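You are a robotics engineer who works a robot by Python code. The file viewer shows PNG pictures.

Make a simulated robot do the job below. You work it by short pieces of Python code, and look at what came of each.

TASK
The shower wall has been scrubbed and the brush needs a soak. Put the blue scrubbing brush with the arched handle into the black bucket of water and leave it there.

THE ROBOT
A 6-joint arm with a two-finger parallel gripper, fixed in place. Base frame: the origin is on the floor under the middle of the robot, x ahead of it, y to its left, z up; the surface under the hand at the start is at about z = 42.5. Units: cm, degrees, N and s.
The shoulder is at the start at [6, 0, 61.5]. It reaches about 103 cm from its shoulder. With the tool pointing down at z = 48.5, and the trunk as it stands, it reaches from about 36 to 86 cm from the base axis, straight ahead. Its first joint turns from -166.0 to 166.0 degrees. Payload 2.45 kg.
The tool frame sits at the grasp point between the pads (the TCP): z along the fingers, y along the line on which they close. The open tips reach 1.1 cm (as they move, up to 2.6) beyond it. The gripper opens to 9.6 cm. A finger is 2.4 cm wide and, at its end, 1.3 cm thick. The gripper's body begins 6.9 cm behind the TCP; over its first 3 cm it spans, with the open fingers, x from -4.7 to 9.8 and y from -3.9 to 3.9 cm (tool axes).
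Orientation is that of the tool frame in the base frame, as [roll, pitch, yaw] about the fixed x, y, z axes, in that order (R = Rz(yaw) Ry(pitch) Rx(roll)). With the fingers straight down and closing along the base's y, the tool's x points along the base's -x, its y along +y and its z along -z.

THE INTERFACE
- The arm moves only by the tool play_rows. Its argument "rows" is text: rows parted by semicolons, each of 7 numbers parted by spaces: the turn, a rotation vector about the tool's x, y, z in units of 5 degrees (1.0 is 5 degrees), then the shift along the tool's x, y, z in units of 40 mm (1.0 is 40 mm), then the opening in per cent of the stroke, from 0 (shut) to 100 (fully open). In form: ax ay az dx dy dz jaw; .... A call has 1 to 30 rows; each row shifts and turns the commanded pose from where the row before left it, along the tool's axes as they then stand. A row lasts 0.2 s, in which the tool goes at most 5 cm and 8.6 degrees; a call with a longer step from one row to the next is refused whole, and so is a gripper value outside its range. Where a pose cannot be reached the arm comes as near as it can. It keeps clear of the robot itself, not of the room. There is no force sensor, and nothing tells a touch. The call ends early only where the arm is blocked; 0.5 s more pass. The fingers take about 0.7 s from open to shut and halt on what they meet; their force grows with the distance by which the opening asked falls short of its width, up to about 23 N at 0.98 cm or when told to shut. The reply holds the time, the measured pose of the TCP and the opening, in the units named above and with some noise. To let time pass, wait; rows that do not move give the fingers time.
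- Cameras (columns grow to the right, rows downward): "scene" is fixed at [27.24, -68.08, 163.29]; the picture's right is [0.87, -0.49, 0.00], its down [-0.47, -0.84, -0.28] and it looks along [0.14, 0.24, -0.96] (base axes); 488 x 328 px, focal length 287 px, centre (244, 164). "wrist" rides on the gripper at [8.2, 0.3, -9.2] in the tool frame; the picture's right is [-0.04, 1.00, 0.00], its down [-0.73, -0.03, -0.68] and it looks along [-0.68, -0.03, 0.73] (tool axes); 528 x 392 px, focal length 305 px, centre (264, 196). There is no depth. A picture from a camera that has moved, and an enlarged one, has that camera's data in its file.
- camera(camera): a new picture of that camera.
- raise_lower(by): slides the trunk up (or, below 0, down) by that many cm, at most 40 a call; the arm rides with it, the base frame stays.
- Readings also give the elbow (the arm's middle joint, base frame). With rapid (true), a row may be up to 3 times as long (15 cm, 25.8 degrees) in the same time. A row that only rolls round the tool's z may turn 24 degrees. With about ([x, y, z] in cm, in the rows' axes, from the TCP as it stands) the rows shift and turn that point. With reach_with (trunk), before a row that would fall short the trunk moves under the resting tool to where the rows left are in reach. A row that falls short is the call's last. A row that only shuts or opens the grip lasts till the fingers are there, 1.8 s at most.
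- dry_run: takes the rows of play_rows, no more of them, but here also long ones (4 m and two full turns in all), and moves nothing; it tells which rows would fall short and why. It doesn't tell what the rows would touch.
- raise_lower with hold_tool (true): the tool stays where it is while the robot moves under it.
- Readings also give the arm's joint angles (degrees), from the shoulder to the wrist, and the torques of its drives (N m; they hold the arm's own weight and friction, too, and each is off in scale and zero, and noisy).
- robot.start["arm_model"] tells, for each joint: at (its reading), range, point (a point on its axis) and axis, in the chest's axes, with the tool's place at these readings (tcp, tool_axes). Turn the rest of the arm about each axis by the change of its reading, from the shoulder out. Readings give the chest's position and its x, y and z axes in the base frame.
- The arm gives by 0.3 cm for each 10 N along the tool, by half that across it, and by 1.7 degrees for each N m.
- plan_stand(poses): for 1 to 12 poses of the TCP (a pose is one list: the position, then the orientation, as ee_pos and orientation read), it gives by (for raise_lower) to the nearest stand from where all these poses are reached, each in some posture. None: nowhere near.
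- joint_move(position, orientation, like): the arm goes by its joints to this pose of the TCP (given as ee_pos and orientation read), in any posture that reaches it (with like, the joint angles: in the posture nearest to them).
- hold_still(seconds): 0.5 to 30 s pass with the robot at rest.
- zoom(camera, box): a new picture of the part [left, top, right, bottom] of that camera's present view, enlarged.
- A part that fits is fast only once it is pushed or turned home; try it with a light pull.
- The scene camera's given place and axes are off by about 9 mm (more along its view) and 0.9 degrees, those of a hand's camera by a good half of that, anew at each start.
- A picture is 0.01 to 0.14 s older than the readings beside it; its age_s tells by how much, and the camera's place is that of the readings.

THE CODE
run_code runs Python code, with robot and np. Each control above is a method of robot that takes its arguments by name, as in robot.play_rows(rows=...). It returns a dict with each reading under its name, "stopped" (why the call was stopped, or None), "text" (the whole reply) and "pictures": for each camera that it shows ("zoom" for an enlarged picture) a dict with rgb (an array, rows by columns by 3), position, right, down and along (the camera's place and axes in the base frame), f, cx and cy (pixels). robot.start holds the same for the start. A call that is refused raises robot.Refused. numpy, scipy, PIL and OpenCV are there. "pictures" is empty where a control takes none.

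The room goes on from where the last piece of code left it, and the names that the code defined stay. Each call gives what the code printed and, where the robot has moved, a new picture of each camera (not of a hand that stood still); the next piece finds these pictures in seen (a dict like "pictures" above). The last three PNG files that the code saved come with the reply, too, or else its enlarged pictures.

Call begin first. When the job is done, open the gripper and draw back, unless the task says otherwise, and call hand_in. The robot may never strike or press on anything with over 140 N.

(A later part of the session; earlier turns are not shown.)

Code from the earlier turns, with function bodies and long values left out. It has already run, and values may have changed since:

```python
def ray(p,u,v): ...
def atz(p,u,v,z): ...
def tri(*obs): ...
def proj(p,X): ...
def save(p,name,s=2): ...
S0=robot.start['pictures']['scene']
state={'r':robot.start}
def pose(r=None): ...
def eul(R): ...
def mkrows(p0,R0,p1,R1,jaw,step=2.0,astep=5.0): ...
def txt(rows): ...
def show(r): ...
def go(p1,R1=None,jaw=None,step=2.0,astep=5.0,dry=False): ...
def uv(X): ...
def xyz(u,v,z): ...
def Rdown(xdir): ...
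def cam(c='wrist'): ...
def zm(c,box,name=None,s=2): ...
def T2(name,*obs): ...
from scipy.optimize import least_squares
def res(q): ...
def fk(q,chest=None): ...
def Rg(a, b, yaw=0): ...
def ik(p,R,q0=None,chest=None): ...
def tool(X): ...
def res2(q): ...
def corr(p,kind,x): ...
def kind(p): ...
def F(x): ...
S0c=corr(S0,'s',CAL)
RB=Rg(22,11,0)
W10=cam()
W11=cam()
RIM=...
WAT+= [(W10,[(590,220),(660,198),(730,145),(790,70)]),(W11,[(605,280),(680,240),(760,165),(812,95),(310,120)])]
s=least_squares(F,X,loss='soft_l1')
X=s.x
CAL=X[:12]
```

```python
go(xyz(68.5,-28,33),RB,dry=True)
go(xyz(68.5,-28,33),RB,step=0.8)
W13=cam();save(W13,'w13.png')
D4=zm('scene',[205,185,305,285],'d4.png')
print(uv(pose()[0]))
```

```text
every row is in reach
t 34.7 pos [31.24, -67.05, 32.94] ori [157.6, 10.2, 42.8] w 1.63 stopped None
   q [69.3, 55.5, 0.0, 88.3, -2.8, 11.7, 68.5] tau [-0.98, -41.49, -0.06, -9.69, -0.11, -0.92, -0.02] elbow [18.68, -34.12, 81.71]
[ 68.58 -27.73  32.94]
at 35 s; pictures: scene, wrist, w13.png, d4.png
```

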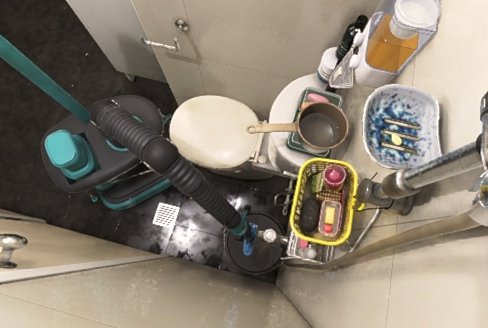

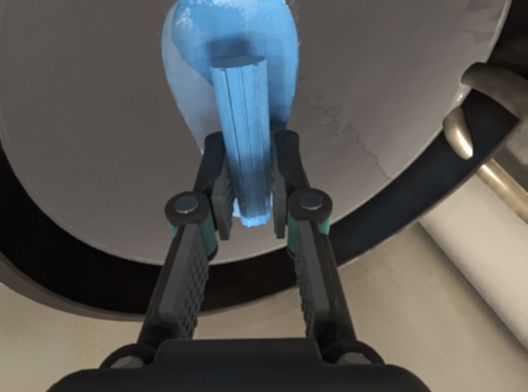

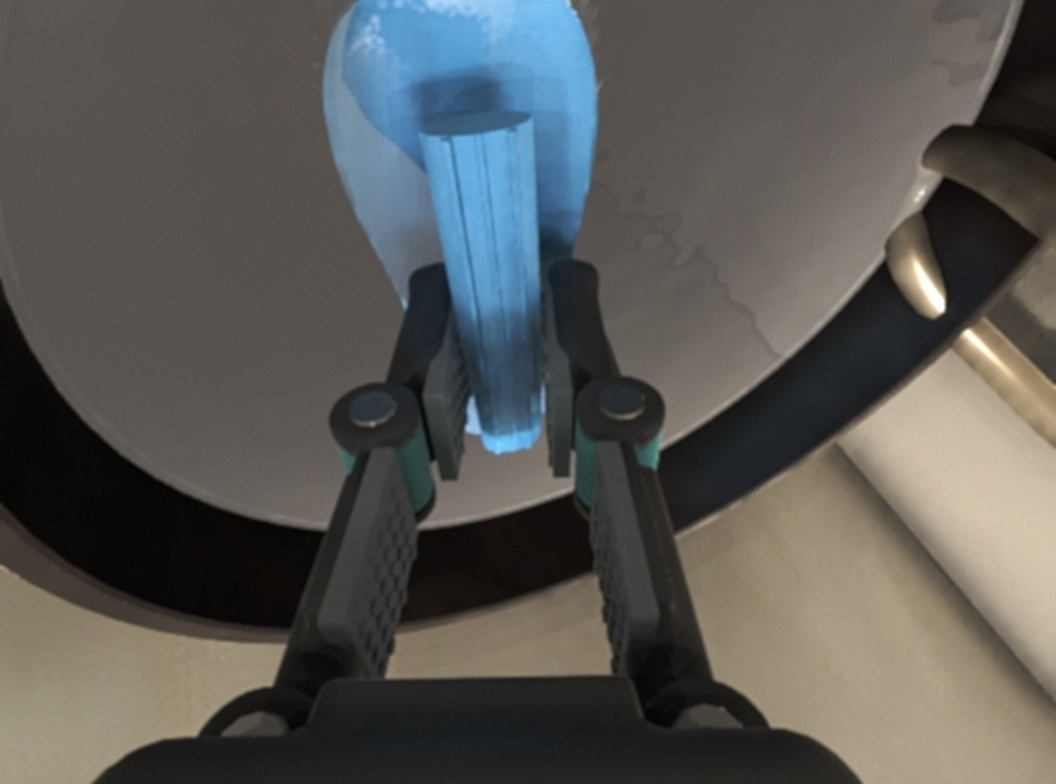

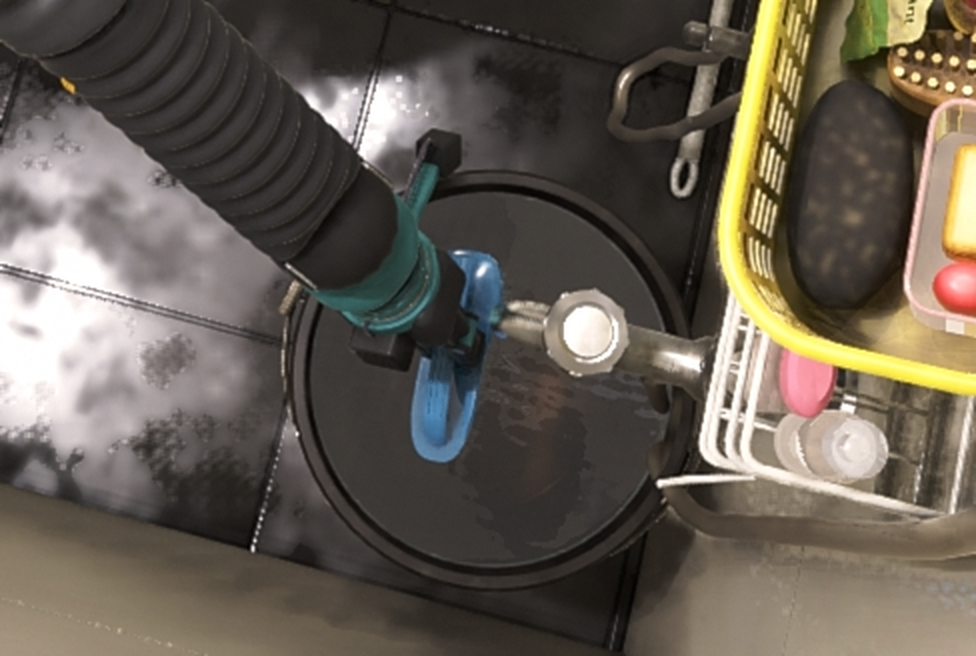

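```python
rows=[[0,0,0,0,0,0,j] for j in (12,20,28,36,46,56,66,70,70,70)]
r=robot.play_rows(rows=txt(rows));state['r']=r;state['jaw']=70;show(r)
r=robot.hold_still(seconds=2);state['r']=r
D5=zm('scene',[205,185,305,285],'d5.png')
```

```text
t 38.1 pos [31.26, -67.09, 32.89] ori [157.6, 10.2, 42.8] w 6.71 stopped None
   q [69.3, 55.6, 0.0, 88.1, -2.6, 11.9, 68.3] tau [-0.76, -41.47, -0.03, -10.14, -0.04, -0.83, -0.07] elbow [18.91, -34.03, 81.57]
at 40 s; pictures: scene, wrist, d5.png
```

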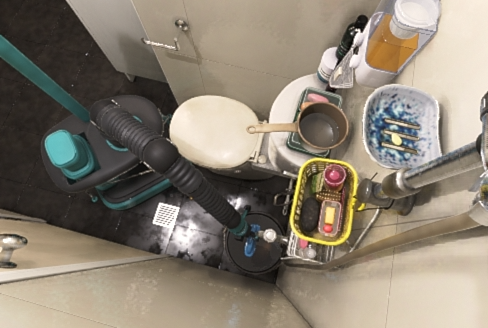

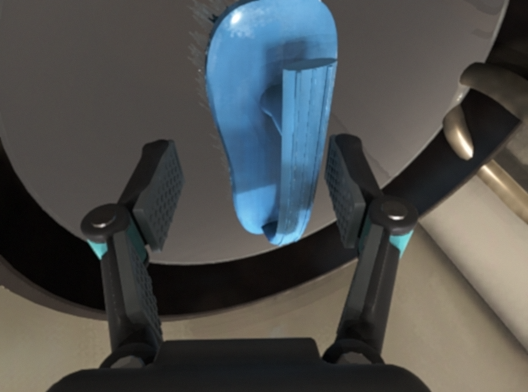

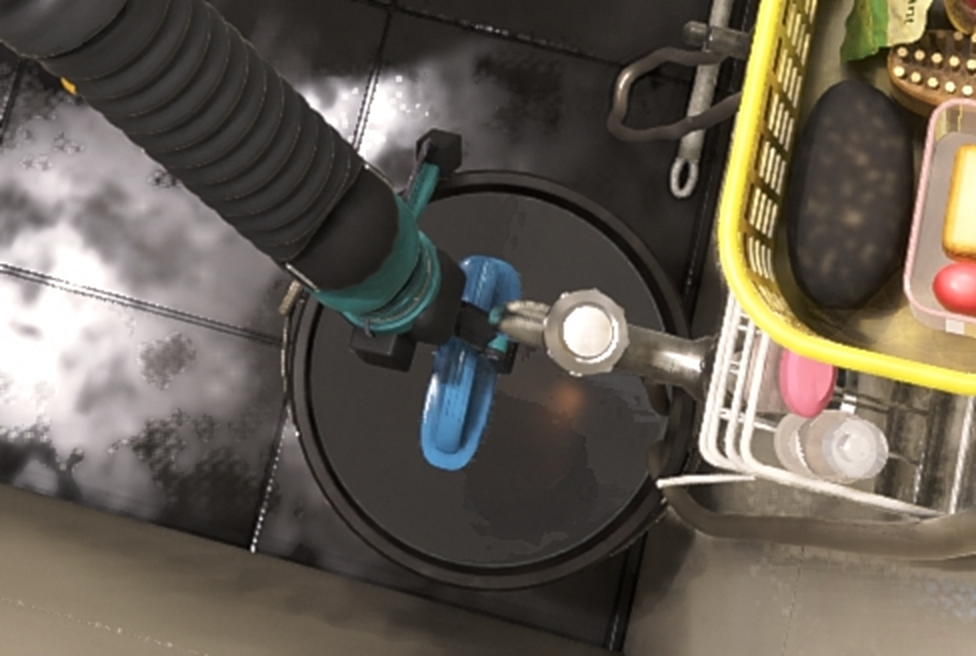

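```python
go(xyz(67.5,-27.5,41),RB,jaw=80,step=1.0)
go(xyz(60,-25,47),RB,step=1.5)
go(xyz(53,-16,62),Rg(18,8,0),jaw=100,step=2)
r=robot.hold_still(seconds=5);state['r']=r
D6=zm('scene',[205,185,305,285],'d6.png')
E1=zm('scene',[245,85,335,155],'e1.png')
print(uv(pose()[0]))
```

```text
t 42.3 pos [30.48, -66.15, 41.1] ori [157.6, 10.2, 42.8] w 7.66 stopped None
   q [69.5, 46.3, 0.0, 92.0, -1.4, 17.3, 67.0] tau [-1.18, -38.87, -0.13, -11.07, -0.13, -0.81, -0.02] elbow [17.31, -30.92, 87.39]
t 44.1 pos [26.64, -59.16, 47.17] ori [157.6, 10.2, 42.8] w 7.66 stopped None
   q [70.8, 32.8, 0.0, 107.7, 0.5, 15.1, 64.0] tau [-0.43, -32.41, -0.03, -11.12, 0.09, -0.81, -0.09] elbow [14.22, -24.33, 94.12]
t 46.6 pos [27.89, -47.82, 61.62] ori [162.0, 7.6, 44.7] w 9.64 stopped None
   q [65.1, 10.7, 0.0, 114.7, -1.3, 35.2, 69.9] tau [-0.37, -23.18, 0.27, -12.1, 0.09, -0.56, -0.13] elbow [10.91, -10.53, 101.64]
[ 52.99 -15.99  61.62]
at 52 s; pictures: scene, wrist, d6.png, e1.png
```

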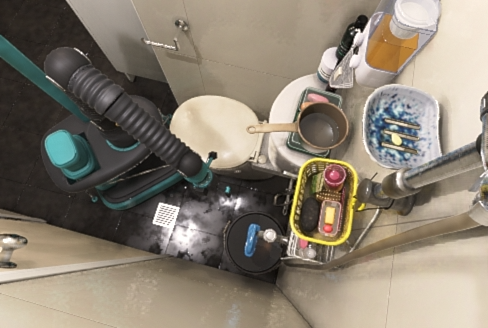

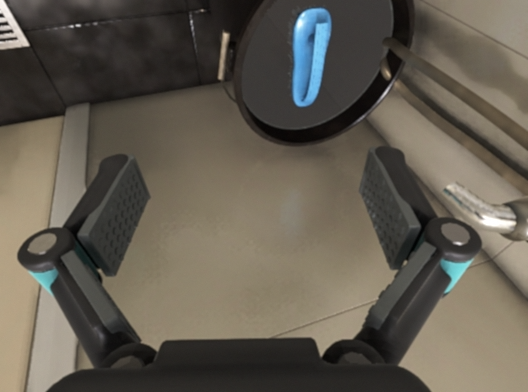

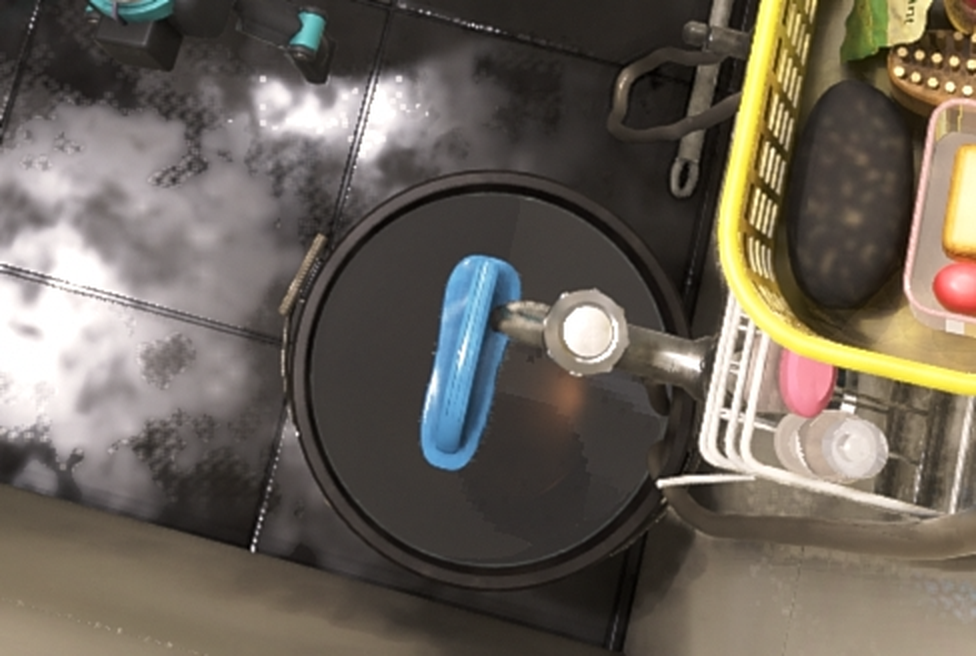

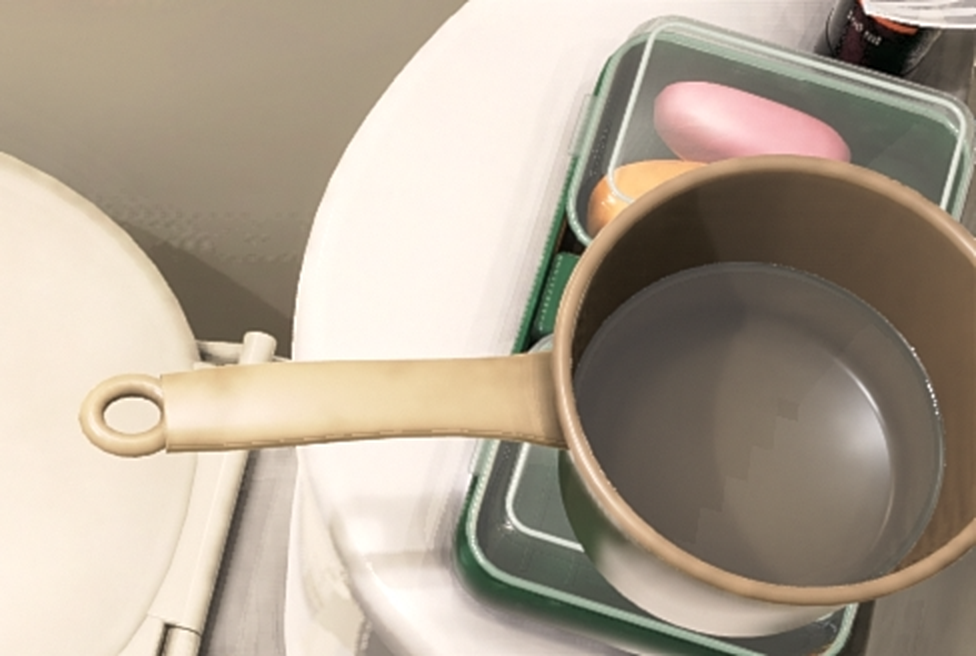

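Request:
hand_in()

```text
Handed in.
```

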